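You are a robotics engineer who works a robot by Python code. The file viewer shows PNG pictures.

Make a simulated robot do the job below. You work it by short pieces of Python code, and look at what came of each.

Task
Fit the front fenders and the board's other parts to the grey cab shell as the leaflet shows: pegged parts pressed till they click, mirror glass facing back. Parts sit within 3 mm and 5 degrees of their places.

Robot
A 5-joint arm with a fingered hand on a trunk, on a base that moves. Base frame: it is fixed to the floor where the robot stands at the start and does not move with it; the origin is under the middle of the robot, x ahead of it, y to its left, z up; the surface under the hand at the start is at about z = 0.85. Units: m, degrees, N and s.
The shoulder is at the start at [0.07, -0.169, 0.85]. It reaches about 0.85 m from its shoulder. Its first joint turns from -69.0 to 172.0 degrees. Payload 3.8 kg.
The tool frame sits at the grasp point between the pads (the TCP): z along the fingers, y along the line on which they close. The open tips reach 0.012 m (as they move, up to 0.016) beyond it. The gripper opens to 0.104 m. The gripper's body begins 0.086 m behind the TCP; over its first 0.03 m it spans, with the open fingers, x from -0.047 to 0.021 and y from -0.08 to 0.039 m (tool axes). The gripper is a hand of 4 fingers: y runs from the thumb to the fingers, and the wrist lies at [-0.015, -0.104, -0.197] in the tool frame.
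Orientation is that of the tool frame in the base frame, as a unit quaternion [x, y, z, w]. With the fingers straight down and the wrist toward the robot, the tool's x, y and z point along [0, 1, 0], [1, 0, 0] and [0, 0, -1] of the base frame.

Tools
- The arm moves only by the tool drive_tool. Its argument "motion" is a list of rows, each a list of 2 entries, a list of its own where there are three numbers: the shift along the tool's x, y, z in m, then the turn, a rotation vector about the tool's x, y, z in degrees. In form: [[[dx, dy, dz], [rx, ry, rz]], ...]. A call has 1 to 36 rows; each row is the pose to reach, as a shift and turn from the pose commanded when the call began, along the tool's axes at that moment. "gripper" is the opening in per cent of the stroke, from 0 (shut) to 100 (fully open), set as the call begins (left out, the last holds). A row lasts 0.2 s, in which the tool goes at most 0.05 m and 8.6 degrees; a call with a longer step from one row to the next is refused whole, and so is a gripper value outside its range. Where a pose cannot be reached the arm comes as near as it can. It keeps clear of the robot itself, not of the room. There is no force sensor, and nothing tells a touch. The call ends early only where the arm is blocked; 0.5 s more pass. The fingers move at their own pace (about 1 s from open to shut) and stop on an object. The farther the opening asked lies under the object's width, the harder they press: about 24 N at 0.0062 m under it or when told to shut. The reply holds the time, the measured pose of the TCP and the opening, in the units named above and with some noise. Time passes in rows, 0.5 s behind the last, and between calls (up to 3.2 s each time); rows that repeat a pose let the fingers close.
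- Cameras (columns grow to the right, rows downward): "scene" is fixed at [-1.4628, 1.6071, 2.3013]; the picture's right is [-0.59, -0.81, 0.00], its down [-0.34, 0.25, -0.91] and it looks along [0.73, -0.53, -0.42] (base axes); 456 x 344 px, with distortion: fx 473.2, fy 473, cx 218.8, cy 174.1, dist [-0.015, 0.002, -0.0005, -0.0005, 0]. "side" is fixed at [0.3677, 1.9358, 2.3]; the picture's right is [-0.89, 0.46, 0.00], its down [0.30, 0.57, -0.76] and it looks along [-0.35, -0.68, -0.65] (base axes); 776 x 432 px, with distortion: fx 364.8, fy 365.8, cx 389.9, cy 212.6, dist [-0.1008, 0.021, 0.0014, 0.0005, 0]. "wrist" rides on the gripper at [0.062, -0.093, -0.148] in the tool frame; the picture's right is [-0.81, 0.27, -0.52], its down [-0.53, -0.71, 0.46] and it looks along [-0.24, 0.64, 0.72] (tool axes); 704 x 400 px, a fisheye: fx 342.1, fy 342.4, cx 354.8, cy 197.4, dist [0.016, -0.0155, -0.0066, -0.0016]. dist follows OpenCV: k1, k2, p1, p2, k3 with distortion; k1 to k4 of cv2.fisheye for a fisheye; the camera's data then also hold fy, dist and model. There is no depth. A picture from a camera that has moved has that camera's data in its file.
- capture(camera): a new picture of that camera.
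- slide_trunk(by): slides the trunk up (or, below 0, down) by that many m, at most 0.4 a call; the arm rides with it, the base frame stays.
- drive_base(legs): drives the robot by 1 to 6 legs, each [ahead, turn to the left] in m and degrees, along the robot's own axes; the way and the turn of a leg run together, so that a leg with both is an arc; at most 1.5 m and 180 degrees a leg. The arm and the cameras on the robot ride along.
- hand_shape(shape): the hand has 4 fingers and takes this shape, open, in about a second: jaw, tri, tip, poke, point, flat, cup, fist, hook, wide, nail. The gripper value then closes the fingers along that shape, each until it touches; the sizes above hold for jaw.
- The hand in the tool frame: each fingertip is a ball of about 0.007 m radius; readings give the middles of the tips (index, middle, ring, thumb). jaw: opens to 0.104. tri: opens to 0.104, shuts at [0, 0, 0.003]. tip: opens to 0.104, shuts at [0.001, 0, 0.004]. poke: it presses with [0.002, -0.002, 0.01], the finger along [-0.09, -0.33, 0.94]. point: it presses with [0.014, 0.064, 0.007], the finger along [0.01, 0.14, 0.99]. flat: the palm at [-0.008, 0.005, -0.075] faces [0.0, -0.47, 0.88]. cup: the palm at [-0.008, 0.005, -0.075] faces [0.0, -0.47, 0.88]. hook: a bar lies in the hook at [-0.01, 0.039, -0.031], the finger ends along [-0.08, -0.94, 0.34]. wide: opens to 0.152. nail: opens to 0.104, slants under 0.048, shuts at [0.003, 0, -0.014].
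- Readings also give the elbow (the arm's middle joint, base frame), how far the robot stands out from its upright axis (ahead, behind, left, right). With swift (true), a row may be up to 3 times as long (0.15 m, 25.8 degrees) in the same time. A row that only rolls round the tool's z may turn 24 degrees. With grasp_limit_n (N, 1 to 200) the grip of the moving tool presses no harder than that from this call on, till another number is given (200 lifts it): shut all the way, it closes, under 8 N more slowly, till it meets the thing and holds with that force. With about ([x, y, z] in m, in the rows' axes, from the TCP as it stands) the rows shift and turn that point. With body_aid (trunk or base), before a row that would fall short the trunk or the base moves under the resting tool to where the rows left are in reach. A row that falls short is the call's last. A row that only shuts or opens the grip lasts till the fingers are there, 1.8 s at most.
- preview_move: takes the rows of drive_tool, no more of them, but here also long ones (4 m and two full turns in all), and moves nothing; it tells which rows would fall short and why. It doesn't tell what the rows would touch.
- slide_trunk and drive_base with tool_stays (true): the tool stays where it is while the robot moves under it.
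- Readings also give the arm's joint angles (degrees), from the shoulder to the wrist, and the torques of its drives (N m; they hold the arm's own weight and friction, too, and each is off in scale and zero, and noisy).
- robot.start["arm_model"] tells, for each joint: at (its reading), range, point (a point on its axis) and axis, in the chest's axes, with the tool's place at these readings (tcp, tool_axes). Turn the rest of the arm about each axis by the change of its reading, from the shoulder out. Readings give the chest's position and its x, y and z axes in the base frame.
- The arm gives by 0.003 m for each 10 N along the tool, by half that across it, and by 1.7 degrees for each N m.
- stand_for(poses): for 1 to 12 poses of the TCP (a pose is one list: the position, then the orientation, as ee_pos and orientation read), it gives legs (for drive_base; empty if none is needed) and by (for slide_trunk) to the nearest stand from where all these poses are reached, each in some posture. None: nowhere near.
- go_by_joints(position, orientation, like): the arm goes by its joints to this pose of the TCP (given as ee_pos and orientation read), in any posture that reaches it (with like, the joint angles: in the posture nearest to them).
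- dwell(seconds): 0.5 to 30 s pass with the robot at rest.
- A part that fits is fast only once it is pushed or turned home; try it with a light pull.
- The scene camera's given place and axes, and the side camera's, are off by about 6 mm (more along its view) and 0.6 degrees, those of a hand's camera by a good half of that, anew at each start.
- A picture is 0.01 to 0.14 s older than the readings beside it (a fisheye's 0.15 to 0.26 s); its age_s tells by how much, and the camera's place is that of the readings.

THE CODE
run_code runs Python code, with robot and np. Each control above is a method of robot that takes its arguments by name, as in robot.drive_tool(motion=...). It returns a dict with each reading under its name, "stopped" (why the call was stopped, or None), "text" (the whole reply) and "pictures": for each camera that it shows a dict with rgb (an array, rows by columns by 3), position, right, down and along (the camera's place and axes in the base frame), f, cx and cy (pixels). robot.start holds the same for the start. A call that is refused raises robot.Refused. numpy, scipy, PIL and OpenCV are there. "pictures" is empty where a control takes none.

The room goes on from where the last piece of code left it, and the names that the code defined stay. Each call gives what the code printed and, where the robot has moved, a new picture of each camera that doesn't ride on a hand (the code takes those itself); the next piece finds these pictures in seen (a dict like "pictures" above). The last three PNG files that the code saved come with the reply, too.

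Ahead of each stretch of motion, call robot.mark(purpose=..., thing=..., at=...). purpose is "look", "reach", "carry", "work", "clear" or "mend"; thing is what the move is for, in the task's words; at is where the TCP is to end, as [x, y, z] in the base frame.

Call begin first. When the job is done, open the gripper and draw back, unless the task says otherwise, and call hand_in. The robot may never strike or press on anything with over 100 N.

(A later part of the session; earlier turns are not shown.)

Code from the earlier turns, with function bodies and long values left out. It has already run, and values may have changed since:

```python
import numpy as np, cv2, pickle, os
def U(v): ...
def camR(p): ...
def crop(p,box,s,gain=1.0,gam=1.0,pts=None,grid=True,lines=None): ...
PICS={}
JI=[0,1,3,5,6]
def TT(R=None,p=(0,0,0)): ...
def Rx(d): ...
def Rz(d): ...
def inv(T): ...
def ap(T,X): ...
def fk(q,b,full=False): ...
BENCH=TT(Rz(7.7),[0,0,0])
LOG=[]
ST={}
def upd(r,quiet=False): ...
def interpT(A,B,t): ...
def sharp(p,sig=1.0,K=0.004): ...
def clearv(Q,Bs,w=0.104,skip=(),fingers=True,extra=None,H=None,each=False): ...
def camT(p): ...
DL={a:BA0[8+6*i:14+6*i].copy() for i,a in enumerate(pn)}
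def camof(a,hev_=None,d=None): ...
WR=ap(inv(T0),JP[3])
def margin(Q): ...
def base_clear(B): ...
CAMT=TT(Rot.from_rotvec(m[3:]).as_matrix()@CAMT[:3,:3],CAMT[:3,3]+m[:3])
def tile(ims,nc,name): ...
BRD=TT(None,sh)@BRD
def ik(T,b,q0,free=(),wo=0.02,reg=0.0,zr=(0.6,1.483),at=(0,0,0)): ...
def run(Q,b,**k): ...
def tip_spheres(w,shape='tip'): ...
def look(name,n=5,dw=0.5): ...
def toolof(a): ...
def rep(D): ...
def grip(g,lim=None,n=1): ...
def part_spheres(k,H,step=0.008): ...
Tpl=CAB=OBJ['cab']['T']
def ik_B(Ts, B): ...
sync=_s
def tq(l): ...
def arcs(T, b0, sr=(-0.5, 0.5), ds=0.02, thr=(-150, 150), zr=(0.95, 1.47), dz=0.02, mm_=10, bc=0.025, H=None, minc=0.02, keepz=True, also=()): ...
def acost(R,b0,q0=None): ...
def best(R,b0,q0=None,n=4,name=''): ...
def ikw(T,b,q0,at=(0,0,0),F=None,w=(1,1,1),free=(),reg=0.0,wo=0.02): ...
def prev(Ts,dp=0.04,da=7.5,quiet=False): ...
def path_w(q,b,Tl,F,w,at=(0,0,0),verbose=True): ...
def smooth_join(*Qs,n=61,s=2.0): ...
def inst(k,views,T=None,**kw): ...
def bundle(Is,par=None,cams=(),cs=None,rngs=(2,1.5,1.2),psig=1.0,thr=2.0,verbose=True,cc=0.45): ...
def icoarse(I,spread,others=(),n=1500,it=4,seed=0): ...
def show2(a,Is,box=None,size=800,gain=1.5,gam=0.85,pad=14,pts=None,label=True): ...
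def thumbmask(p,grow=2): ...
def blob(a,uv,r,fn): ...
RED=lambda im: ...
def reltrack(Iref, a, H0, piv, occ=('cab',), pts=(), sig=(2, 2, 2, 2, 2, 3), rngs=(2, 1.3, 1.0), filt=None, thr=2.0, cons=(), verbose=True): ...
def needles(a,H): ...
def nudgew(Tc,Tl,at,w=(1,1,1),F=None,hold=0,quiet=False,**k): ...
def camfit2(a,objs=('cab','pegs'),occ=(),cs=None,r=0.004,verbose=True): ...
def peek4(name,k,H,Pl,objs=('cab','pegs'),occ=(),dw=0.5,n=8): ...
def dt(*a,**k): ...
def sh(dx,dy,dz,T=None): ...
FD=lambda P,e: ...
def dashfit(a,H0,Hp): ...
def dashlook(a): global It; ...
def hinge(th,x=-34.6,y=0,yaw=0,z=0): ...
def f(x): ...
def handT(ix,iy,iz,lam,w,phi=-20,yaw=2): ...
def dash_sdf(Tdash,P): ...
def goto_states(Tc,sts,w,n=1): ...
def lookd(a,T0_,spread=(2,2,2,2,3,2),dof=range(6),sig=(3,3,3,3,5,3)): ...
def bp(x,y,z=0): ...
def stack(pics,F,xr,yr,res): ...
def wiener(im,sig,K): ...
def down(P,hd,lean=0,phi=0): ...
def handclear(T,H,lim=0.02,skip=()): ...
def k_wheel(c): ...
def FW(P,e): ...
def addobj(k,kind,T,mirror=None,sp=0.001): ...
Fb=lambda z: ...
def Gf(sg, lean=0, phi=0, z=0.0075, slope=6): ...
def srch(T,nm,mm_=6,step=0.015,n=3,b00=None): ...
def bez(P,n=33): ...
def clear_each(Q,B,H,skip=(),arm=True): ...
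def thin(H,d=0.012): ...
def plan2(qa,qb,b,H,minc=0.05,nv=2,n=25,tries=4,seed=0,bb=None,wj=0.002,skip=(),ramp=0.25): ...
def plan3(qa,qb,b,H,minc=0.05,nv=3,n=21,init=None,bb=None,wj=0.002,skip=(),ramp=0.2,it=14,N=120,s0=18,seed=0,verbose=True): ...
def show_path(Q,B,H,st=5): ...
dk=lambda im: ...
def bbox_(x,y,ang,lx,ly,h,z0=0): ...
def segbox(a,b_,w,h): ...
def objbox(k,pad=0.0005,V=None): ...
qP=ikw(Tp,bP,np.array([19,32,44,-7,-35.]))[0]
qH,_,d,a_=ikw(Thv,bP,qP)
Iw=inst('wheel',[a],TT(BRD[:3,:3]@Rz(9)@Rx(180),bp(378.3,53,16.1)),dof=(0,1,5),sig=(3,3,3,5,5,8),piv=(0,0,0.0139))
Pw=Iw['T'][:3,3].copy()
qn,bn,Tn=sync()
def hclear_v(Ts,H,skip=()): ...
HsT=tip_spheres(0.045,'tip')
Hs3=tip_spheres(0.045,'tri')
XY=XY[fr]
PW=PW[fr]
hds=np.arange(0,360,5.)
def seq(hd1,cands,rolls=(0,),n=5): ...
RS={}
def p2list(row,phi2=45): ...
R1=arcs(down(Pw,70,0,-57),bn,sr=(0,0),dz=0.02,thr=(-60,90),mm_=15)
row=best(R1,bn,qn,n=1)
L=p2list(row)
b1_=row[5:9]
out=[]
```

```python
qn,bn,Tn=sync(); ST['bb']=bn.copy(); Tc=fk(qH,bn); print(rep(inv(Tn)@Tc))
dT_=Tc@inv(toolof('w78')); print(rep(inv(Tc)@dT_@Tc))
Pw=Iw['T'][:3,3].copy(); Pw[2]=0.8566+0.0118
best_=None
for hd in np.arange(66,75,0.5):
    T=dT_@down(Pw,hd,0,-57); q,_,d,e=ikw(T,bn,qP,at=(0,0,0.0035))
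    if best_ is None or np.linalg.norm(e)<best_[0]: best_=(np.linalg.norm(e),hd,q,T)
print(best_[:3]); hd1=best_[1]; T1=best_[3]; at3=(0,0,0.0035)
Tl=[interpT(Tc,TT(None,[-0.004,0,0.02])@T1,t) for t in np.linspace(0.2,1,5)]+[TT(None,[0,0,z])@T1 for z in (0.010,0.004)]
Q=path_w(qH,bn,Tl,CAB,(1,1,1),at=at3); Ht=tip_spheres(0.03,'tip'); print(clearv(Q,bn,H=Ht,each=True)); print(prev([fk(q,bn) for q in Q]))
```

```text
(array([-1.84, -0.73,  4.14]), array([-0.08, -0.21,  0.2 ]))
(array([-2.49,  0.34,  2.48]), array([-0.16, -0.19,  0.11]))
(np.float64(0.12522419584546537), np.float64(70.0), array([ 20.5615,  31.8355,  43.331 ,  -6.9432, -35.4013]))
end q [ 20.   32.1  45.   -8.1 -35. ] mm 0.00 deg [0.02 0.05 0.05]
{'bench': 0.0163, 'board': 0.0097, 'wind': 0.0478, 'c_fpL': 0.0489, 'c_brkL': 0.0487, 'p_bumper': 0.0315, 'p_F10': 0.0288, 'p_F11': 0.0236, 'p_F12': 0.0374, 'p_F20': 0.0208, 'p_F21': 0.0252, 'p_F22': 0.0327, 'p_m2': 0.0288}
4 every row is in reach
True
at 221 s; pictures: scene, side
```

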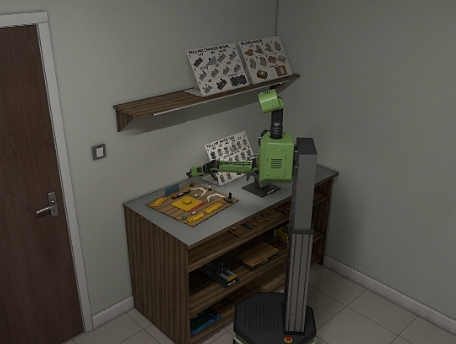

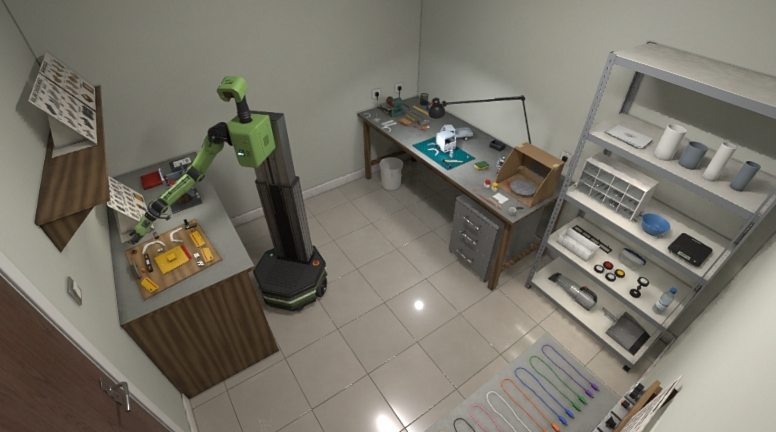

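```python
Tc=fk(qn,bn); dT_=Tc@inv(toolof('w78')); T1=dT_@down(Pw,70,0,-57)
Tl=[interpT(Tc,TT(None,[-0.004,0,0.022])@T1,t) for t in np.linspace(0.2,1,5)]+[TT(None,[0,0,z])@T1 for z in (0.012,0.005)]
Q=path_w(qn,bn,Tl,CAB,(1,1,1),at=at3)
upd(robot.hand_shape(shape='tip'),True)
r=run(Q,bn,dp=0.02,gripper=28); Tc=fk(Q[-1],bn)
a=look('w79',n=8,dw=0.5); print(ST['r']['fingertips'],ST['r']['gripper_width'])
tile([crop(sharp(PICS['w79']),(0,0,704,400),2,1.3,0.9,grid=False)],1,'a.png')
```

```text
end q [ 18.8  32.2  47.5  -9.9 -34.5] mm 0.00 deg [0.05 0.14 0.14]
rows 6 t 224.7 q [ 19.1  32.3  46.5  -9.  -34.3] z 1.3696 w 0.0301 tq [10.28 10.23  7.06  0.93  0.09] err [ 1.6 -0.6 -0.5] [ 0.3 -0.2 -0. ]
[[0.0001, 0.0207, 0.004], [-0.009, -0.004, -0.0476], [-0.0249, -0.0069, -0.0554], [0.0003, -0.0215, 0.0029]] 0.0281
at 225 s; pictures: scene, side, a.png
```

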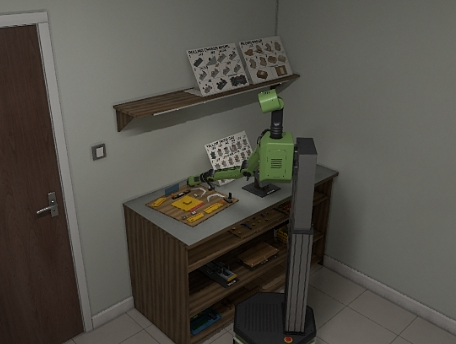

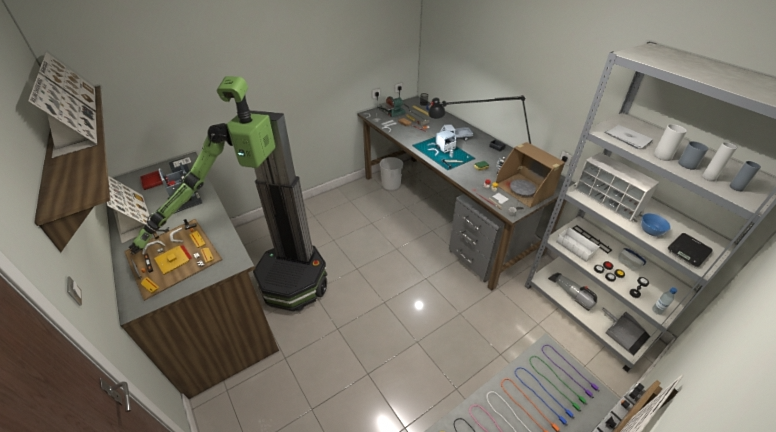

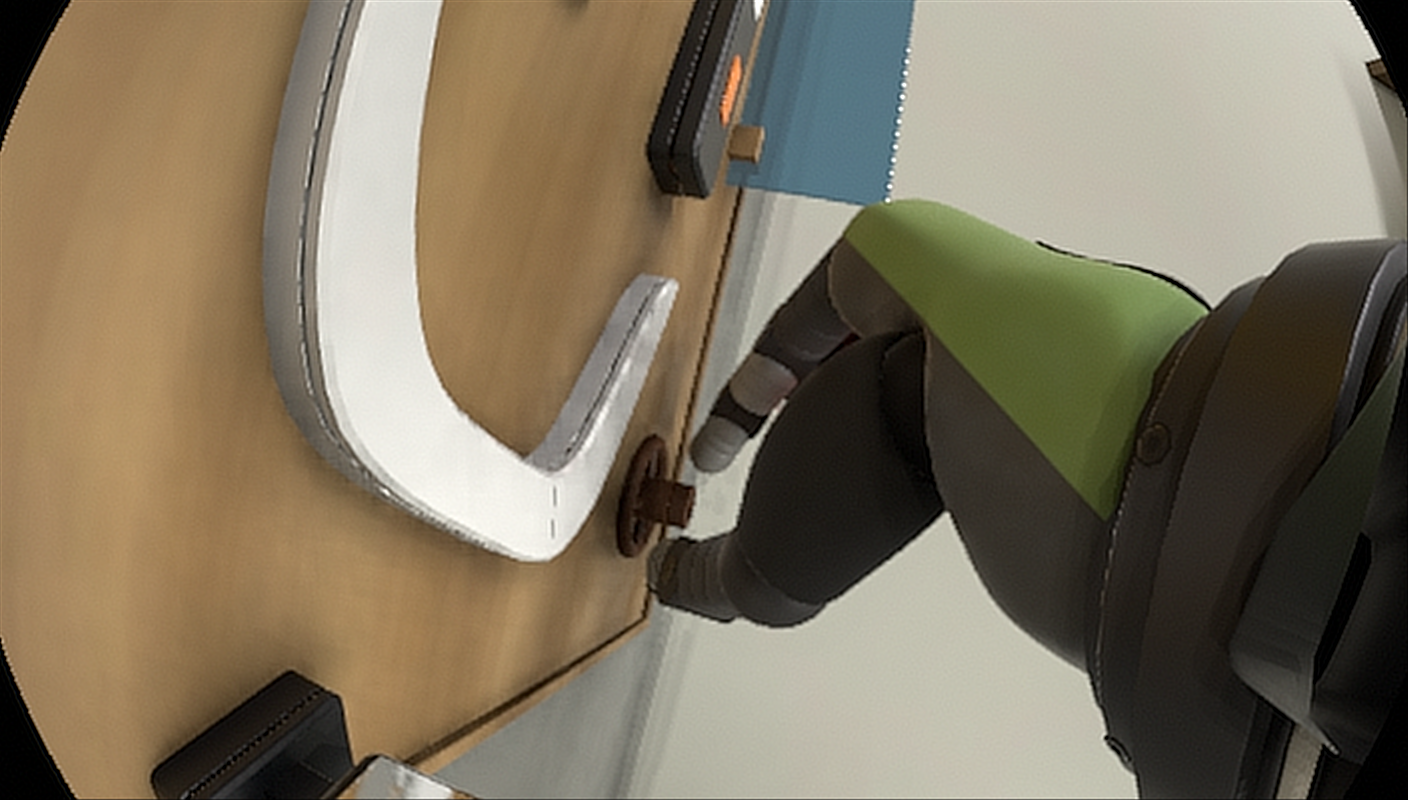

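```python
a='w79'; DL[a]=np.r_[camR(PICS[a]).T@camR(PICS['w78'])@DL['w78'][:3],DL['w78'][3:]]
Iw=inst('wheel',['w78','w79'],TT(Rz(25)@Rx(180),Iw['T'][:3,3]),dof=(0,1,2),sig=(3,3,1,5,5,8),piv=(0,0,0.0139))
Ib=inst('bumper',['w78','w79'])
I9=dict(Iw,views=['w79']); icoarse(I9,(2,2,1.5,0,0,0)); bundle([I9]); print('single',(ap(inv(BRD),I9['T'][:3,3])*1000).round(1))
def intool(a,I): return (ap(inv(toolof(a))@I['T'],np.array([0,0,0.0043]))*1000).round(1)
print('w79 only',intool(a,I9),'from w78',intool(a,Iw))
d=toolof(a)[:3,:3].T@U(I9['T'][:3,3]-camof(a)['position']); print('ray in tool',d.round(2),'up in tool',toolof(a)[2,:3].round(2))
tile([show2(a,[I9],size=700),show2(a,[Ib],box=(300,0,400,110),size=700)],2,'a.png')
```

```text
wheel  w79:189/0.29 moved [4.62 3.95 1.42] [0. 0. 0.] sd [0.85 0.22 0.21]
single [380.5  48.5  14.7]
w79 only [ 2.4  1.7 10. ] from w78 [4.5 1.2 4.1]
ray in tool [-0.31  0.51  0.8 ] up in tool [-0.84  0.   -0.55]
at 225 s; pictures: a.png
```

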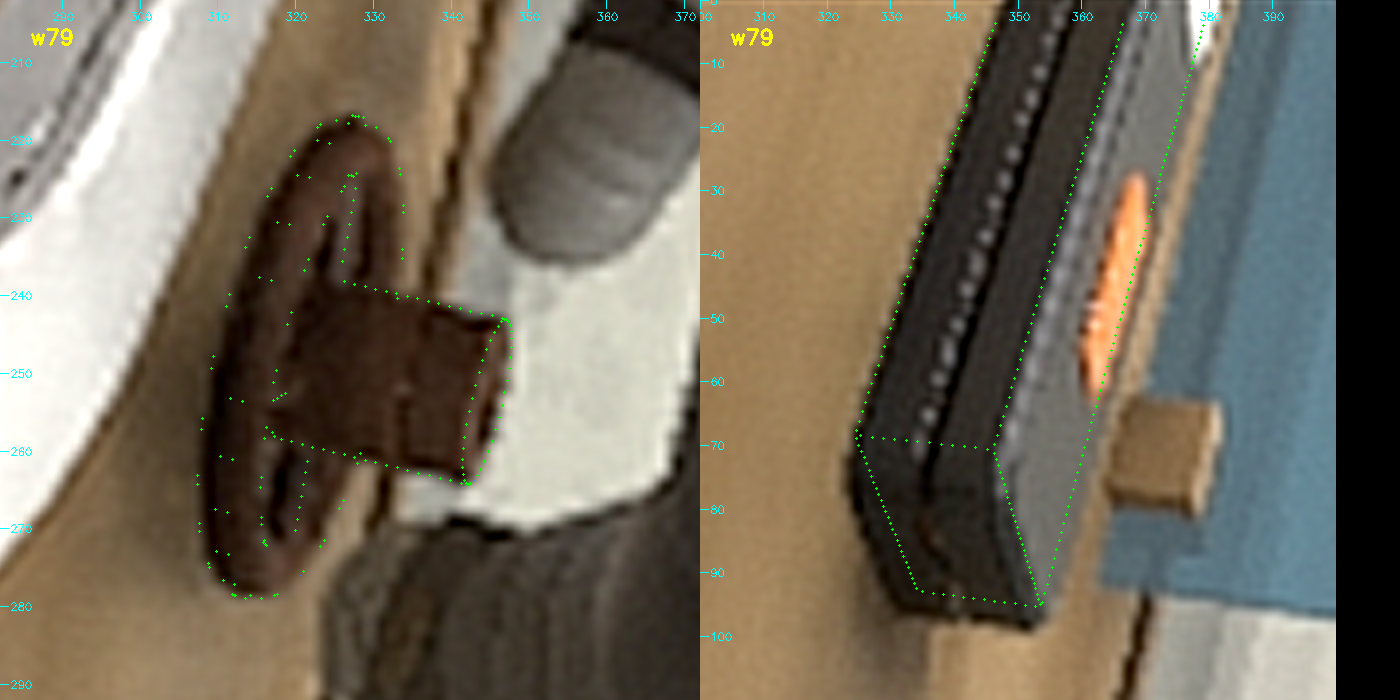

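```python
qn,bn,Tn=sync(); print(bn)
for xy in ((-65,60),(-65,140),(-65,220)):
    P=bp(xy[0],xy[1],-6.6+11); print(xy,P.round(3),ap(inv(BENCH),P).round(3))
    for hd in range(-60,200,20):
        R=arcs(down(P,hd,0,0),bn,sr=(0,0),dz=0.02,thr=(-60,50),mm_=10)
        if len(R): c=acost(R,bn); i=np.argmin(c); print('   ',hd,len(R),R[i,:5].round(0),R[i,7:9].round(2))
```

```text
[ 0.2167  0.012  50.7596  1.3696]
(-65, 60) [ 0.606 -0.017  0.861] [ 0.598 -0.098  0.861]
    20 9 [-28.  11. 124. -60.  16.] [27.72  1.37]
    40 9 [-49.  42. 125. -41.  47.] [46.49  1.37]
    60 3 [-56.  47. 113. -19.  43.] [55.11  1.41]
    100 4 [-54. 117. 130.  -1.  60.] [31.45  1.23]
    120 4 [-50. 131. 127.  16.  54.] [28.65  1.19]
    140 1 [-56. 137. 121.  26.  40.] [31.17  1.21]
(-65, 140) [0.585 0.06  0.861] [ 0.588 -0.019  0.861]
    40 8 [-40.  24. 128. -52.  32.] [50.11  1.37]
    60 2 [-54.  48. 129. -38.  47.] [58.48  1.35]
    120 3 [-56. 120. 131.   2.  54.] [43.39  1.23]
    140 3 [-54. 132. 127.  16.  46.] [42.3   1.21]
(-65, 220) [0.565 0.138 0.861] [0.578 0.061 0.861]
    140 4 [-53. 127. 130.   8.  53.] [54.    1.21]
    160 1 [-55. 135. 125.  20.  42.] [55.03  1.21]
at 225 s; pictures: none, as the robot has not moved
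```

```python
Tc=fk(qn,bn); ST['bb']=bn.copy()
T1=Tc@TT(None,[0.0031,0.0002,0.0033]); q1_=ikw(T1,bn,qn,at=at3)[0]
P2=bp(-65,62,0); P2[2]=0.85+0.0165; best_=None
for hd in np.arange(15,45,0.5):
    T=down(P2,hd,0,45); q,_,d,e=ikw(T,bn,np.array([-55,48,101,15,91.]),at=at3)
    if best_ is None or np.linalg.norm(e)<best_[0]: best_=(np.linalg.norm(e),hd,q,T)
print(best_[:3]); hd2,q2_,T2=best_[1:]
Hh=inv(down(Pw,70,0,-57))@Iw['T']; HSh=np.r_[tip_spheres(0.012,'tip'),part_spheres('wheel',Hh,0.02)[::12]]
Qa=path_w(q1_,bn,[TT(None,[0,0,z])@T1 for z in (0.01,0.02,0.03)],CAB,(1,1,1),at=at3); Qc=path_w(q2_,bn,[TT(None,[0,0,z])@T2 for z in (0.008,0.016,0.028)],CAB,(1,1,1),at=at3)[::-1]
Qb=plan3(Qa[-1],Qc[0],bn,HSh,minc=0.035); QQ=smooth_join(Qa,Qb,Qc); show_path(QQ,bn,HSh,st=20); print(prev([fk(q,bn) for q in QQ]))
```

```text
(np.float64(0.15562919530789648), np.float64(35.5), array([-55.6975,  53.4238,  97.2663,  21.307 ,  92.0949]))
end q [ 15.8  34.8  55.  -14.9 -31.2] mm 0.00 deg [-0.11 -0.41 -0.38]
end q [-57.7  60.7  96.7  28.9  98.4] mm 0.01 deg [3.24 4.34 5.69]
plan cost 0.90 len 0.55 (direct 0.44) minclear -0.020 mid 0.028 margin 8 self 0.116
[[ 19.     33.     45.     -8.    -34.      1.033   0.087   0.871   0.005]
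 [ 12.     36.     59.    -12.    -25.      1.023   0.097   0.911   0.042]
 [  4.     37.     70.     -6.     -9.      0.983   0.126   0.929   0.048]
 [ -3.     38.     79.     -1.      7.      0.929   0.152   0.935   0.041]
 [-10.     37.     85.      3.     24.      0.867   0.17    0.933   0.043]
 [-17.     37.     91.      8.     40.      0.801   0.171   0.928   0.04 ]
 [-26.     39.     95.     14.     56.      0.736   0.15    0.922   0.038]
 [-37.     44.     98.     20.     73.      0.676   0.105   0.913   0.026]
 [-50.     53.     98.     26.     89.      0.626   0.034   0.903   0.004]
 [-56.     55.     97.     23.     93.      0.607  -0.017   0.875   0.002]]
len 0.60 {'bench': 0.0026, 'board': 0.0046, 'wind': 0.0501, 'c_floor': 0.0016, 'c_front': -0.0207, 'c_sideL': -0.0182, 'c_fpL': -0.0129, 'c_brkL': -0.0176, 'dash': 0.0061, 'dashk': 0.0286, 'p_panel': 0.0286, 'p_grille': 0.026, 'p_bumper': 0.0295, 'p_hl2': 0.0469, 'p_roof': 0.0375, 'p_roofb': 0.0533, 'p_F10': 0.0255, 'p_F11': 0.0203, 'p_F12': 0.0349, 'p_F20': 0.0169, 'p_F21': 0.0218, 'p_F22': 0.0316, 'p_bc1': 0.0267, 'p_m1': 0.0319, 'p_m2': 0.0278} self 0.111 margin 9
22 every row is in reach
True
at 225 s; pictures: scene, side
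```

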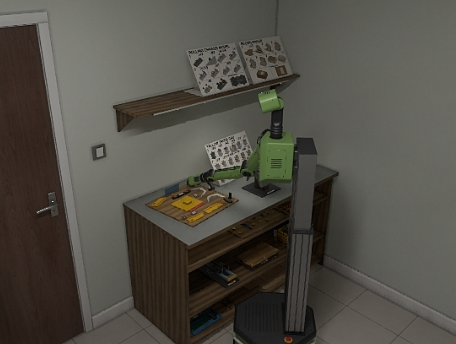

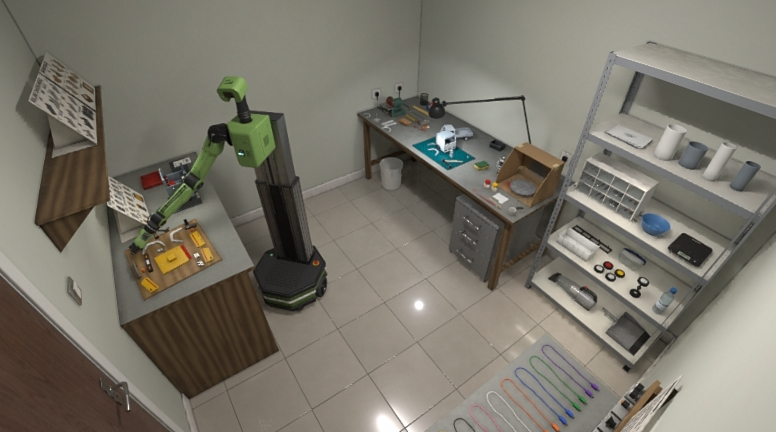

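```python
def solvehd(P,hds_,phi,q0_,b):
    best_=None
    for hd in hds_:
        T=down(P,hd,0,phi); q,_,d,e=ikw(T,b,q0_,at=at3)
        if best_ is None or np.linalg.norm(e)<best_[0]: best_=(np.linalg.norm(e),hd,q,T)
    return best_
for xy in ((-55,100),(-55,125),(-55,150),(-55,175),(-45,140)):
    P2=bp(*xy,0); P2[2]=0.8665; e,hd2,q2_,T2=solvehd(P2,np.arange(5,40,1.),45,np.array([-50,40,105,5,90.]),bn)
    print(xy,hd2,round(e,2),q2_.round(0),clearv(q2_[None],bn,H=HSh,each=True))
```

```text
(-55, 100) 28.0 0.16 [-52.  48. 103.  10.  92.] {'bench': 0.0026, 'board': 0.0091, 'c_floor': 0.0493, 'c_front': 0.0439, 'c_sideL': 0.0466, 'c_fpL': 0.0474, 'c_brkL': 0.0363, 'p_grille': 0.0177, 'p_bc1': 0.0592, 'p_m1': 0.0551}
(-55, 125) 23.0 0.3 [-50.  42. 107.   2.  91.] {'bench': 0.0027, 'board': 0.0121, 'p_panel': 0.0557, 'p_grille': 0.0265, 'p_bc1': 0.0576}
(-55, 150) 19.0 0.24 [-48.  36. 111.  -5.  87.] {'bench': 0.0026, 'board': 0.0153, 'p_panel': 0.0505, 'p_grille': 0.0369, 'p_bc1': 0.0594}
(-55, 175) 15.0 0.3 [-45.  29. 113. -11.  83.] {'bench': 0.0026, 'board': 0.0184, 'p_panel': 0.0489, 'p_grille': 0.0535}
(-45, 140) 20.0 0.14 [-48.  39. 109.  -3.  90.] {'bench': 0.0026, 'board': 0.0068, 'p_panel': 0.0434, 'p_grille': 0.0231, 'p_bc1': 0.0486}
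at 225 s; pictures: none, as the robot has not moved
```

```python
P2=bp(-60,110,0); P2[2]=0.8665; e,hd2,q2_,T2=solvehd(P2,np.arange(15,40,0.5),45,np.array([-50,40,105,5,90.]),bn); print(hd2,e,q2_)
Qc=path_w(q2_,bn,[TT(None,[0,0,z])@T2 for z in (0.008,0.016,0.028)],CAB,(1,1,0.1),at=at3)[::-1]
Qb=plan3(Qa[-1],Qc[0],bn,HSh,minc=0.035); QQ=smooth_join(Qa,Qb,Qc); show_path(QQ,bn,HSh,st=20); print(prev([fk(q,bn) for q in QQ]))
for hd in range(20,150,10):
    R=arcs(down(P2+[0.004,-0.012,-0.005],hd,0,0),bn,sr=(0,0),dz=0.01,thr=(-60,50),mm_=8)
    if len(R): c=acost(R,bn); i=np.argmin(c); print('   ',hd,len(R),R[i,:5].round(0),R[i,7:9].round(2))
```

```text
26.5 0.14584549226580729 [-51.9751  45.434  105.2757   6.9833  91.2038]
end q [-55.   55.9 107.5  11.1  94.2] mm 0.00 deg [0.02 0.08 9.75]
plan cost 0.83 len 0.48 (direct 0.44) minclear 0.021 mid 0.037 margin 11 self 0.116
[[ 19.     33.     45.     -8.    -34.      1.033   0.087   0.871   0.005]
 [ 11.     36.     62.    -16.    -29.      1.019   0.087   0.91    0.04 ]
 [ -1.     39.     78.    -18.    -16.      0.966   0.097   0.923   0.042]
 [ -9.     42.     89.    -18.      1.      0.91    0.111   0.927   0.038]
 [-16.     44.     97.    -18.     18.      0.86    0.121   0.929   0.038]
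 [-23.     46.    104.    -17.     35.      0.806   0.126   0.932   0.04 ]
 [-31.     49.    111.    -14.     52.      0.742   0.123   0.932   0.042]
 [-41.     53.    114.     -8.     69.      0.672   0.104   0.925   0.038]
 [-51.     55.    111.      4.     86.      0.616   0.06    0.907   0.032]
 [-53.     47.    106.      8.     92.      0.599   0.03    0.874   0.008]]
len 0.54 {'bench': 0.0026, 'board': 0.0046, 'wind': 0.0535, 'c_floor': 0.054, 'c_front': 0.0349, 'c_sideL': 0.0378, 'c_fpL': 0.0325, 'c_brkL': 0.0191, 'p_panel': 0.0378, 'p_grille': 0.0255, 'p_bumper': 0.0295, 'p_hl2': 0.0478, 'p_roof': 0.0507, 'p_F10': 0.0255, 'p_F11': 0.0203, 'p_F12': 0.0349, 'p_F20': 0.0169, 'p_F21': 0.0218, 'p_F22': 0.0316, 'p_bc1': 0.0414, 'p_m1': 0.0559, 'p_m2': 0.0278} self 0.111 margin 11
19 every row is in reach
True
    30 16 [-36.  22. 126. -55.  31.] [41.87  1.37]
    40 17 [-45.  36. 126. -46.  43.] [49.59  1.37]
    50 18 [-51.  45. 125. -37.  47.] [53.04  1.37]
    60 14 [-55.  52. 123. -29.  48.] [55.19  1.37]
    70 1 [-58.  80. 135. -31.  61.] [46.48  1.29]
    80 2 [-58.  94. 135. -23.  63.] [42.92  1.27]
    90 4 [-57. 102. 133. -15.  61.] [40.93  1.26]
    100 8 [-55. 112. 132.  -7.  60.] [38.05  1.24]
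    110 19 [-53. 121. 130.   2.  59.] [35.95  1.22]
    120 16 [-51. 128. 129.  11.  56.] [34.54  1.2 ]
    130 11 [-52. 132. 126.  17.  50.] [35.14  1.2 ]
    140 6 [-55. 134. 123.  22.  43.] [36.46  1.21]
at 225 s; pictures: scene, side
```

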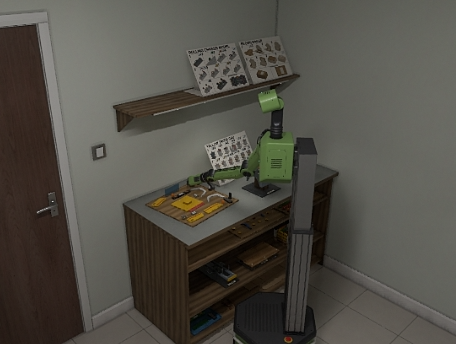

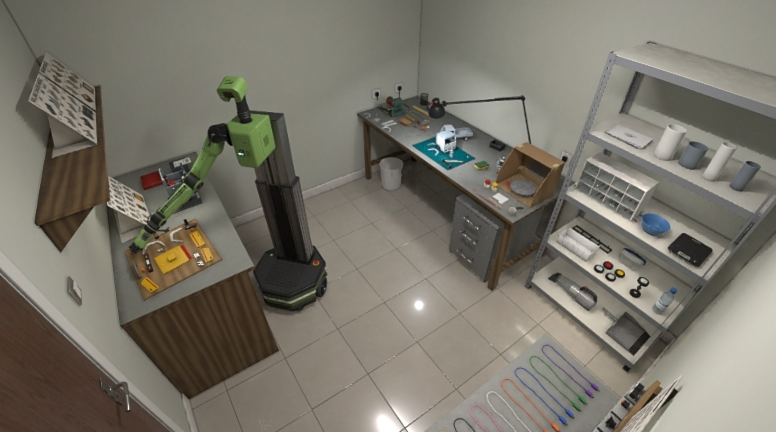

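```python
Qc=path_w(q2_,bn,[TT(None,[0,0,z])@T2 for z in (0.008,0.016,0.026)],CAB,(0.3,0.3,1),at=at3)[::-1]
Qb=plan3(Qa[-1],Qc[0],bn,HSh,minc=0.035); QQ=smooth_join(Qa,Qb,Qc); print(clearv(QQ,bn,H=HSh,each=True),margin(QQ).min()); print(prev([fk(q,bn) for q in QQ]))
Tc=nudgew(Tc,[T1],at3,hold=1)
a=look('w80',n=8,dw=0); I9=inst('wheel',[a],toolof(a)@inv(toolof('w79')@TT(None,[0.0031,0.0002,0.0033]))@I9['T'],dof=(0,1,2),sig=(3,3,1,5,5,8),piv=(0,0,0.0139)); icoarse(I9,(1.5,1.5,1.5,0,0,0)); bundle([I9]); print(intool(a,I9),ST['r']['fingertips'])
tile([show2(a,[I9],box=(295,205,385,305),size=800)],1,'a.png')
```

```text
end q [-55.6  55.7 109.4   5.4 105.8] mm 0.00 deg [0.21 9.25 0.87]
plan cost 0.85 len 0.50 (direct 0.44) minclear 0.027 mid 0.038 margin 10 self 0.116
{'bench': 0.0026, 'board': 0.0046, 'wind': 0.0509, 'c_front': 0.0416, 'c_sideL': 0.0445, 'c_fpL': 0.0387, 'c_brkL': 0.0257, 'p_panel': 0.0437, 'p_grille': 0.0257, 'p_bumper': 0.0295, 'p_hl2': 0.0462, 'p_roof': 0.0487, 'p_F10': 0.0255, 'p_F11': 0.0203, 'p_F12': 0.0349, 'p_F20': 0.0169, 'p_F21': 0.0218, 'p_F22': 0.0316, 'p_bc1': 0.039, 'p_m1': 0.0554, 'p_m2': 0.0278} 10.877680822997235
20 every row is in reach
True
end q [ 19.3  32.5  44.8  -7.6 -34.1] mm 0.00 deg [-0.   -0.01 -0.01]
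nudge t 225.6 None w 0.0283 tq [10.96 10.31  6.91  0.94  0.07] []
Traceback (most recent call last):
  File "code222", line 4, in <module>
    a=look('w80',n=8,dw=0); I9=inst('wheel',[a],toolof(a)@inv(toolof('w79')@TT(None,[0.0031,0.0002,0.0033]))@I9['T'],dof=(0,1,2),sig=(3,3,1,5,5,8),piv=(0,0,0.0139)); icoarse(I9,(1.5,1.5,1.5,0,0,0)); bundle([I9]); print(intool(a,I9),ST['r']['fingertips'])
                                                ~~~~~~^^^
  File "code27", line 20, in camof
    def camof(a,hev_=None,d=None): return withT(PICS[a],camT(PICS[a])@dT(hev if hev_ is None else hev_)@dT(DL.get(a,np.zeros(6)) if d is None else d))
                                                ~~~~^^^
TypeError: unhashable type: 'dict'
at 226 s; pictures: scene, side
```

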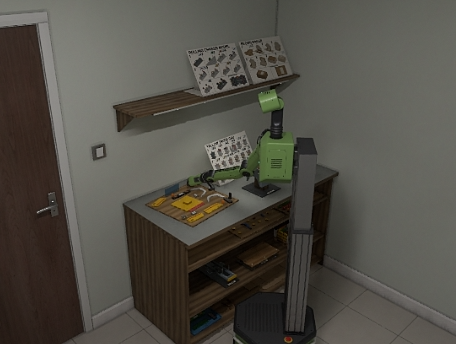

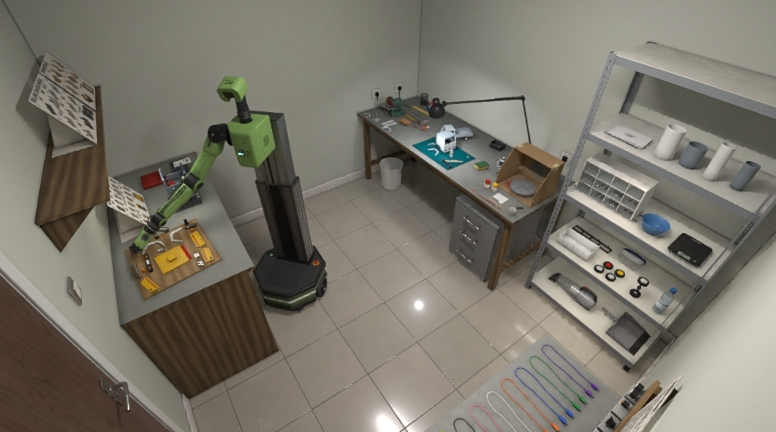

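```python
a='w80'; I9=inst('wheel',[a],toolof(a)@inv(toolof('w79')@TT(None,[0.0031,0.0002,0.0033]))@I9['T'],dof=(0,1,2),sig=(3,3,1,5,5,8),piv=(0,0,0.0139)); icoarse(I9,(1.5,1.5,1.5,0,0,0)); bundle([I9]); print(intool(a,I9),ST['r']['fingertips'])
tile([show2(a,[I9],box=(295,205,385,305),size=800)],1,'a.png')
```

```text
wheel  w80:194/0.30 moved [0.64 0.06 3.37] [0. 0. 0.] sd [0.89 0.22 0.2 ]
[1.8 1.9 8.9] [[0.0001, 0.0207, 0.004], [-0.009, -0.004, -0.0476], [-0.0249, -0.0069, -0.0554], [-0.0008, -0.0221, 0.0032]]
at 226 s; pictures: a.png
```

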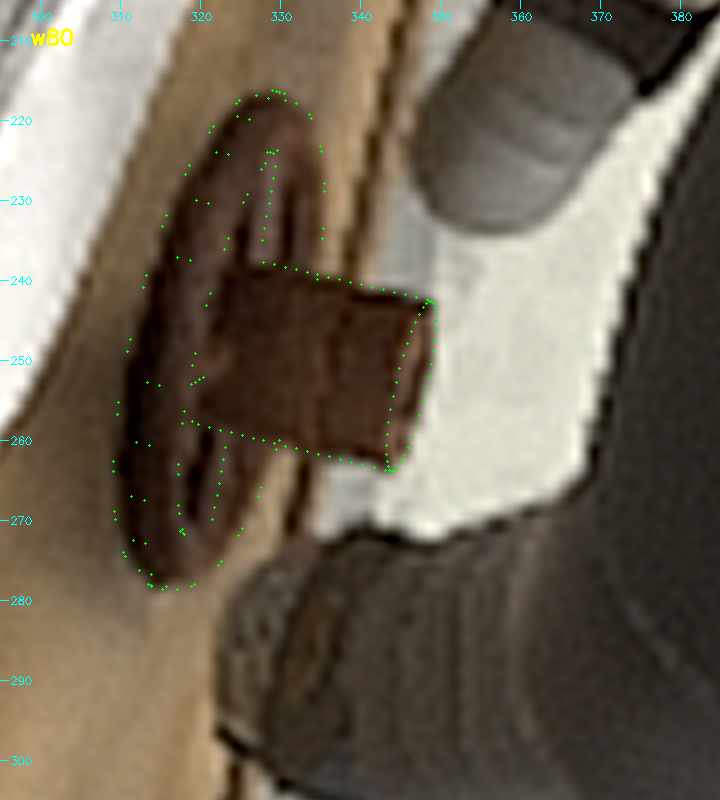

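```python
for l in LOG[-4:]: print(l['t'],l['ee_pos'],np.array(l['joint angles'])[JI],tq(l),l['chest position'])
look('w81',n=8,dw=0); a='w81'; I9=inst('wheel',[a],toolof(a)@inv(toolof('w80'))@I9['T'],dof=(0,1,2),sig=(3,3,1,5,5,8),piv=(0,0,0.0139)); icoarse(I9,(1.5,1.5,1.5,0,0,0)); bundle([I9]); print(intool(a,I9))
for k in ('w79','w80','w81'): print(k,(camT(PICS[k])@inv(CAMT))[:3,3].round(4))
```

```text
222.3 [0.9944, 0.0889, 0.9542] [  5.9  39.5  78.9 -31.1 -24. ] [ 8.53 10.81  7.11  0.86  0.08] [0.2167, 0.012, 1.3696]
224.7 [1.0316, 0.0884, 0.8762] [ 19.1  32.3  46.5  -9.  -34.3] [10.28 10.23  7.06  0.93  0.09] [0.2166, 0.0118, 1.3696]
225.2 [1.0315, 0.0883, 0.8762] [ 19.1  32.3  46.6  -9.1 -34.2] [10.5  10.58  7.41  0.96  0.06] [0.2167, 0.012, 1.3696]
225.6 [1.0325, 0.0891, 0.8712] [ 19.9  32.1  44.5  -7.7 -34.8] [10.96 10.31  6.91  0.94  0.07] [0.2168, 0.0121, 1.3696]
  wheel  w81:198/0.27 moved [1.3  0.3  0.26] [0. 0. 0.] sd [0.85 0.21 0.2 ]
[ 1.4  2.6 10. ]
w79 [1.0315 0.0871 0.8759]
w80 [1.0319 0.0868 0.871 ]
w81 [1.0319 0.0868 0.871 ]
at 226 s; pictures: none, as the robot has not moved
```

```python
tile([crop(sharp(PICS[k]),(60,0,460,400),2.4,1.3,0.9,grid=True) for k in ('w79','w81')],2,'a.png')
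print(PICS['w79'].get('age_s'),PICS['w81'].get('age_s'))
```

```text
0.245 0.217
at 226 s; pictures: a.png
```

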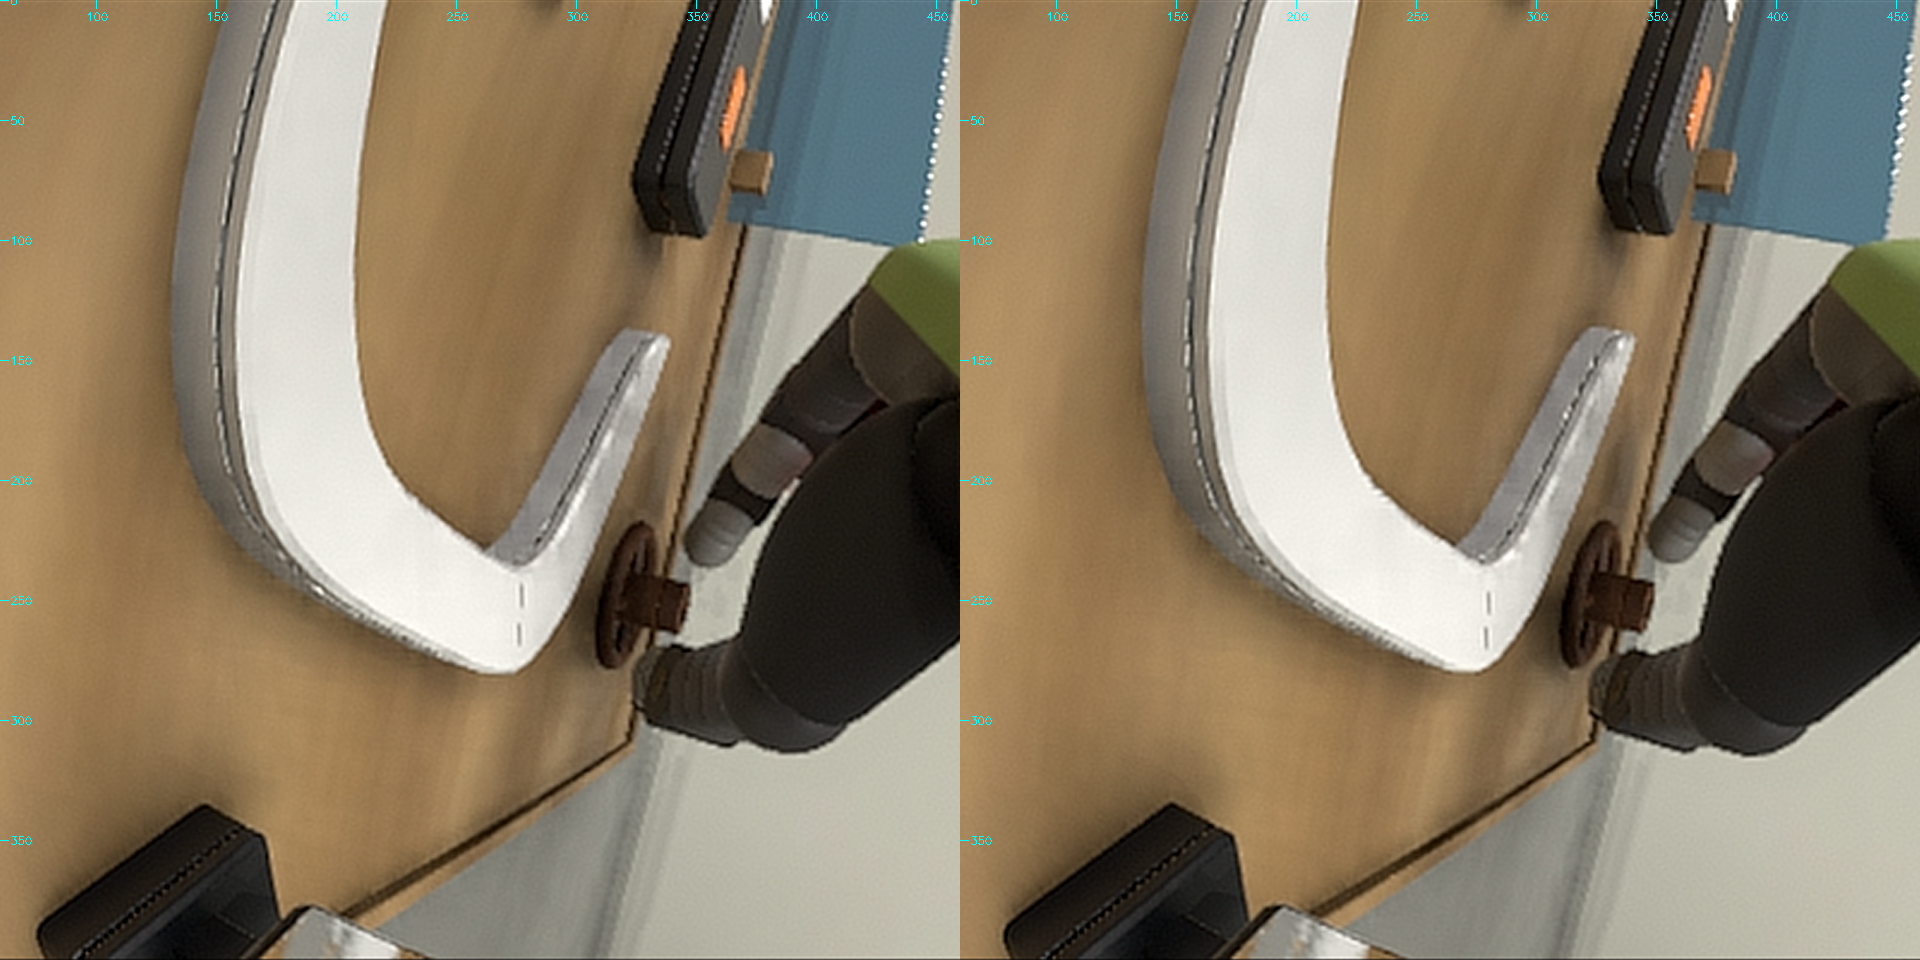

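```python
look('w82',n=8,dw=0.5); a='w82'; I9=inst('wheel',[a],toolof(a)@inv(toolof('w81'))@TT(None,[0,0,0.0035])@I9['T'],dof=(0,1,2),sig=(3,3,1,5,5,8),piv=(0,0,0.0139)); icoarse(I9,(1.5,1.5,1.5,0,0,0)); bundle([I9]); print(intool(a,I9),ST['r']['fingertips'])
tile([show2(a,[I9],box=(295,205,385,305),size=800)],1,'a.png')
```

```text
wheel  w82:169/0.32 moved [-0.31 -0.72  0.43] [0. 0. 0.] sd [0.91 0.23 0.21]
[-0.7  2.9  7.7] [[0.0001, 0.0207, 0.004], [-0.009, -0.004, -0.0476], [-0.0249, -0.0069, -0.0554], [-0.0008, -0.0221, 0.0032]]
at 226 s; pictures: scene, side, a.png
```

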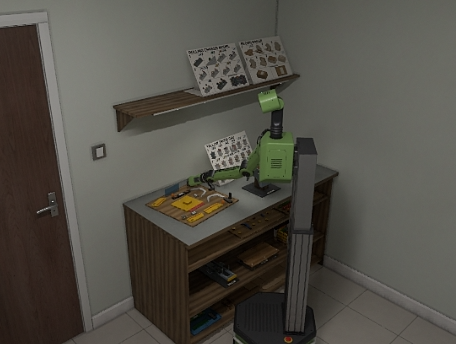

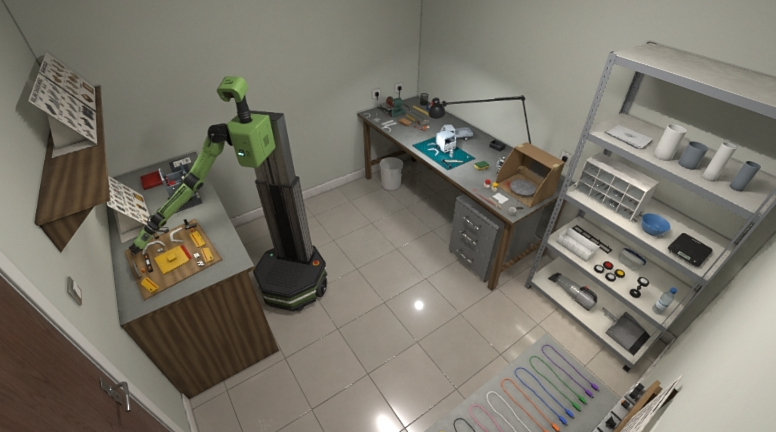

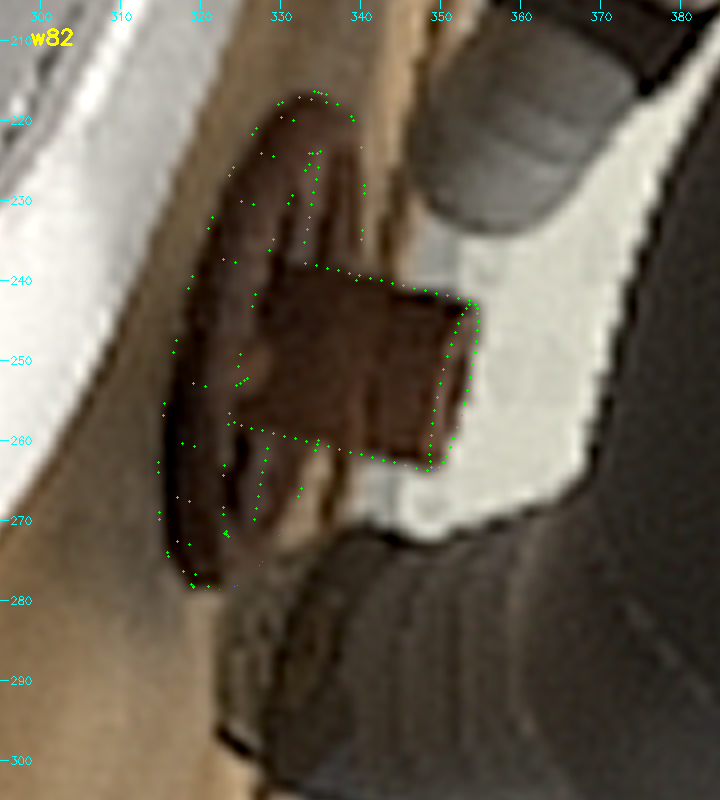

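```python
Tc=nudgew(Tc,[Tc@TT(None,[0.0006,0.0015,0.0015])],at3,hold=1,quiet=True)
grip(0,4)
look('w83',n=8,dw=0.5); a='w83'; I9=inst('wheel',[a],toolof(a)@inv(toolof('w82')@TT(None,[0.0006,0.0015,0.0015]))@I9['T'],dof=(0,1,2,3,4),sig=(3,3,1,5,5,8),piv=(0,0,0.0043)); icoarse(I9,(1.5,1.5,1.5,2,2,0)); bundle([I9]); print(intool(a,I9),ST['r']['fingertips'],ST['r']['gripper_width'])
tile([show2(a,[I9],box=(295,205,385,305),size=800)],1,'a.png')
```

```text
grip t 229.0 w 0.0079 tips [0.0015, 0.0107, 0.0038] [-0.0005, -0.012, 0.003] None
  wheel  w83:76/0.53 moved [-1.24 -2.53  0.22] [-0.29  0.94  0.  ] sd [ 1.3   0.37  0.4  13.6  19.78]
[0.3 2.4 4.2] [[0.0015, 0.0107, 0.0038], [-0.0074, -0.0031, -0.0545], [-0.0253, -0.0072, -0.063], [-0.0005, -0.012, 0.003]] 0.0086
at 230 s; pictures: scene, side, a.png
```

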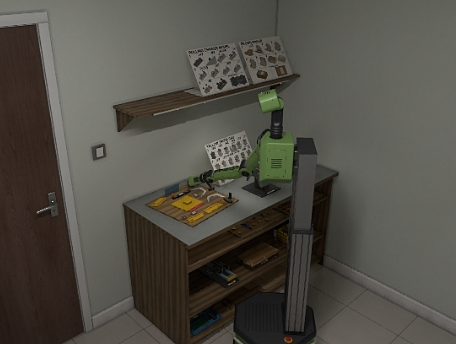

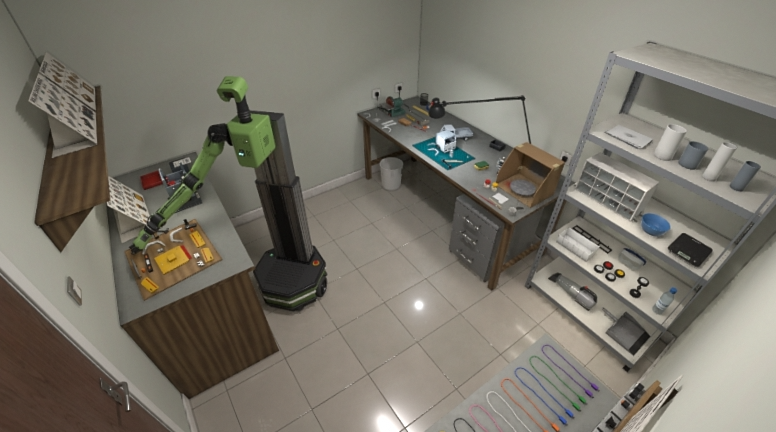

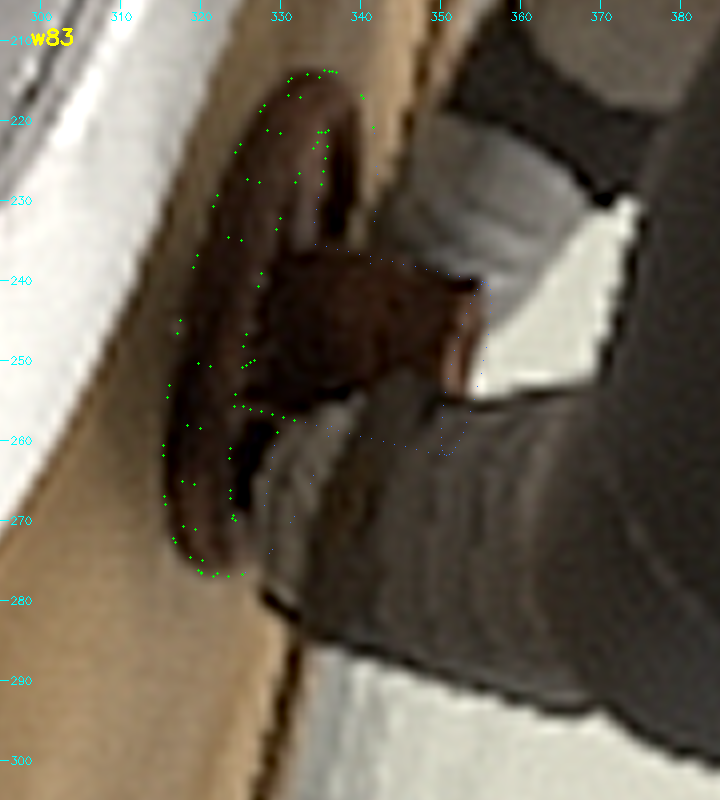

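```python
robot.mark(purpose='mend',thing='steering wheel',at=[float(x) for x in T2[:3,3].round(3)])
qc=ik(Tc,bn,qn,at=at3)[0]; Q=QQ[:-4]; Q=Q+np.linspace(1,0,len(Q))[:,None]**3*(qc-Q[0])
r=run(Q,bn); Tc=fk(Q[-1],bn); print(ap(Tc,np.array(at3)))
look('w84',n=8,dw=0.5); print(ST['r']['fingertips'],ST['r']['gripper_width'])
tile([crop(sharp(PICS['w84']),(0,0,704,400),1.6,1.3,0.9,grid=False),crop(sharp(PICS['w84']),(295,205,385,305),6.4,1.5,0.85)],2,'a.png')
```

```text
Traceback (most recent call last):
  File "code228", line 3, in <module>
    r=run(Q,bn); Tc=fk(Q[-1],bn); print(ap(Tc,np.array(at3)))
  File "code43", line 12, in drive
    if 'would fall short' in pv: raise RuntimeError(pv['text'])
                                 ^^^^^^^^^^^^^^^^^^^^^^^^^^^^^^
RuntimeError: would fall short: row 12, 14, 15 (row 12: the arm can't take that pose from this posture; short by 0.027 m and 8.0 degrees; no clear posture reaches the last pose from here; it does with the tool turned by [-13.0, -7.0, 1.0] degrees about the base axes; with body_aid the robot looks for a place from which the rows are in reach)
fingertips at the last pose, as now bent (base frame): [[0.606, 0.04, 0.872], [0.616, -0.009, 0.908], [0.621, -0.026, 0.901], [0.586, 0.029, 0.873]]
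at 230 s; pictures: scene, side
```

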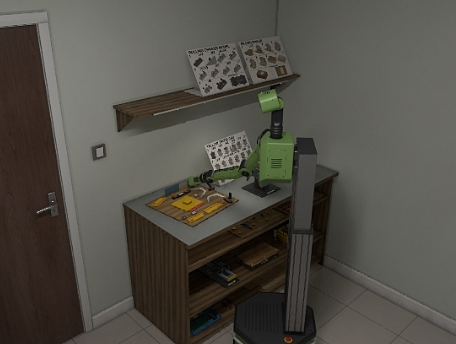

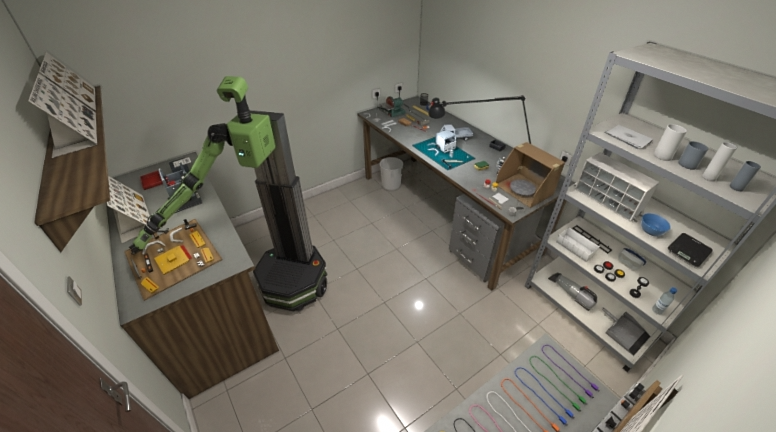

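```python
Qa=path_w(qc,bn,[TT(None,[0,0,z])@Tc for z in (0.01,0.02,0.03)],CAB,(1,1,1),at=at3,verbose=False)
cands=[]
for bump in (0,-10,-20,-30):
    Qb_=Qb+np.linspace(1,0,41)[:,None]*(Qa[-1]-Qb[0]); s_=np.sin(np.linspace(0,np.pi,41))[:,None]
    Qb_=Qb_+s_*np.array([0.25,-0.1,0.15,1,0])*np.array([-bump,-bump,-bump,bump,0])
    Q=smooth_join(Qa,Qb_,Qc)[:-3]; d,p=clear_each(Q,np.tile(bn,(len(Q),1)),HSh); ok=prev([fk(q,bn) for q in Q]); print(bump,ok,d[25:-25].min().round(3),p[:,2].max().round(3)); cands.append((ok,Q))
print(cands[0][1][::12].round(0))
```

```text
20 would fall short: row 12, 14, 15 (row 12: the arm can't take that pose from this posture; short by 0.027 m and
0 False 0.037 0.934
19 would fall short: row 12, 14, 15 (row 12: the arm can't take that pose from this posture; short by 0.018 m and
-10 False 0.035 0.933
19 would fall short: row 14, 15 (row 14: the arm can't take that pose from this posture; short by 0.025 m and 7.0
-20 False 0.031 0.934
19 would fall short: row 14, 15 (row 14: the arm can't take that pose from this posture; short by 0.017 m and 5.0
-30 False 0.028 0.936
[[ 20.  32.  43.  -7. -35.]
 [ 16.  35.  54. -14. -31.]
 [ 11.  36.  63. -14. -21.]
 [  5.  37.  72. -14. -10.]
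 [ -1.  39.  80. -14.   1.]
 [ -7.  40.  87. -13.  11.]
 [-13.  42.  94. -13.  22.]
 [-19.  44. 100. -13.  33.]
 [-25.  46. 105. -12.  44.]
 [-30.  48. 108. -10.  54.]
 [-35.  50. 111.  -8.  65.]
 [-40.  52. 113.  -6.  76.]
 [-46.  53. 113.  -3.  87.]
 [-51.  55. 112.   1.  97.]
 [-55.  54. 109.   5. 104.]]
at 230 s; pictures: scene, side
```

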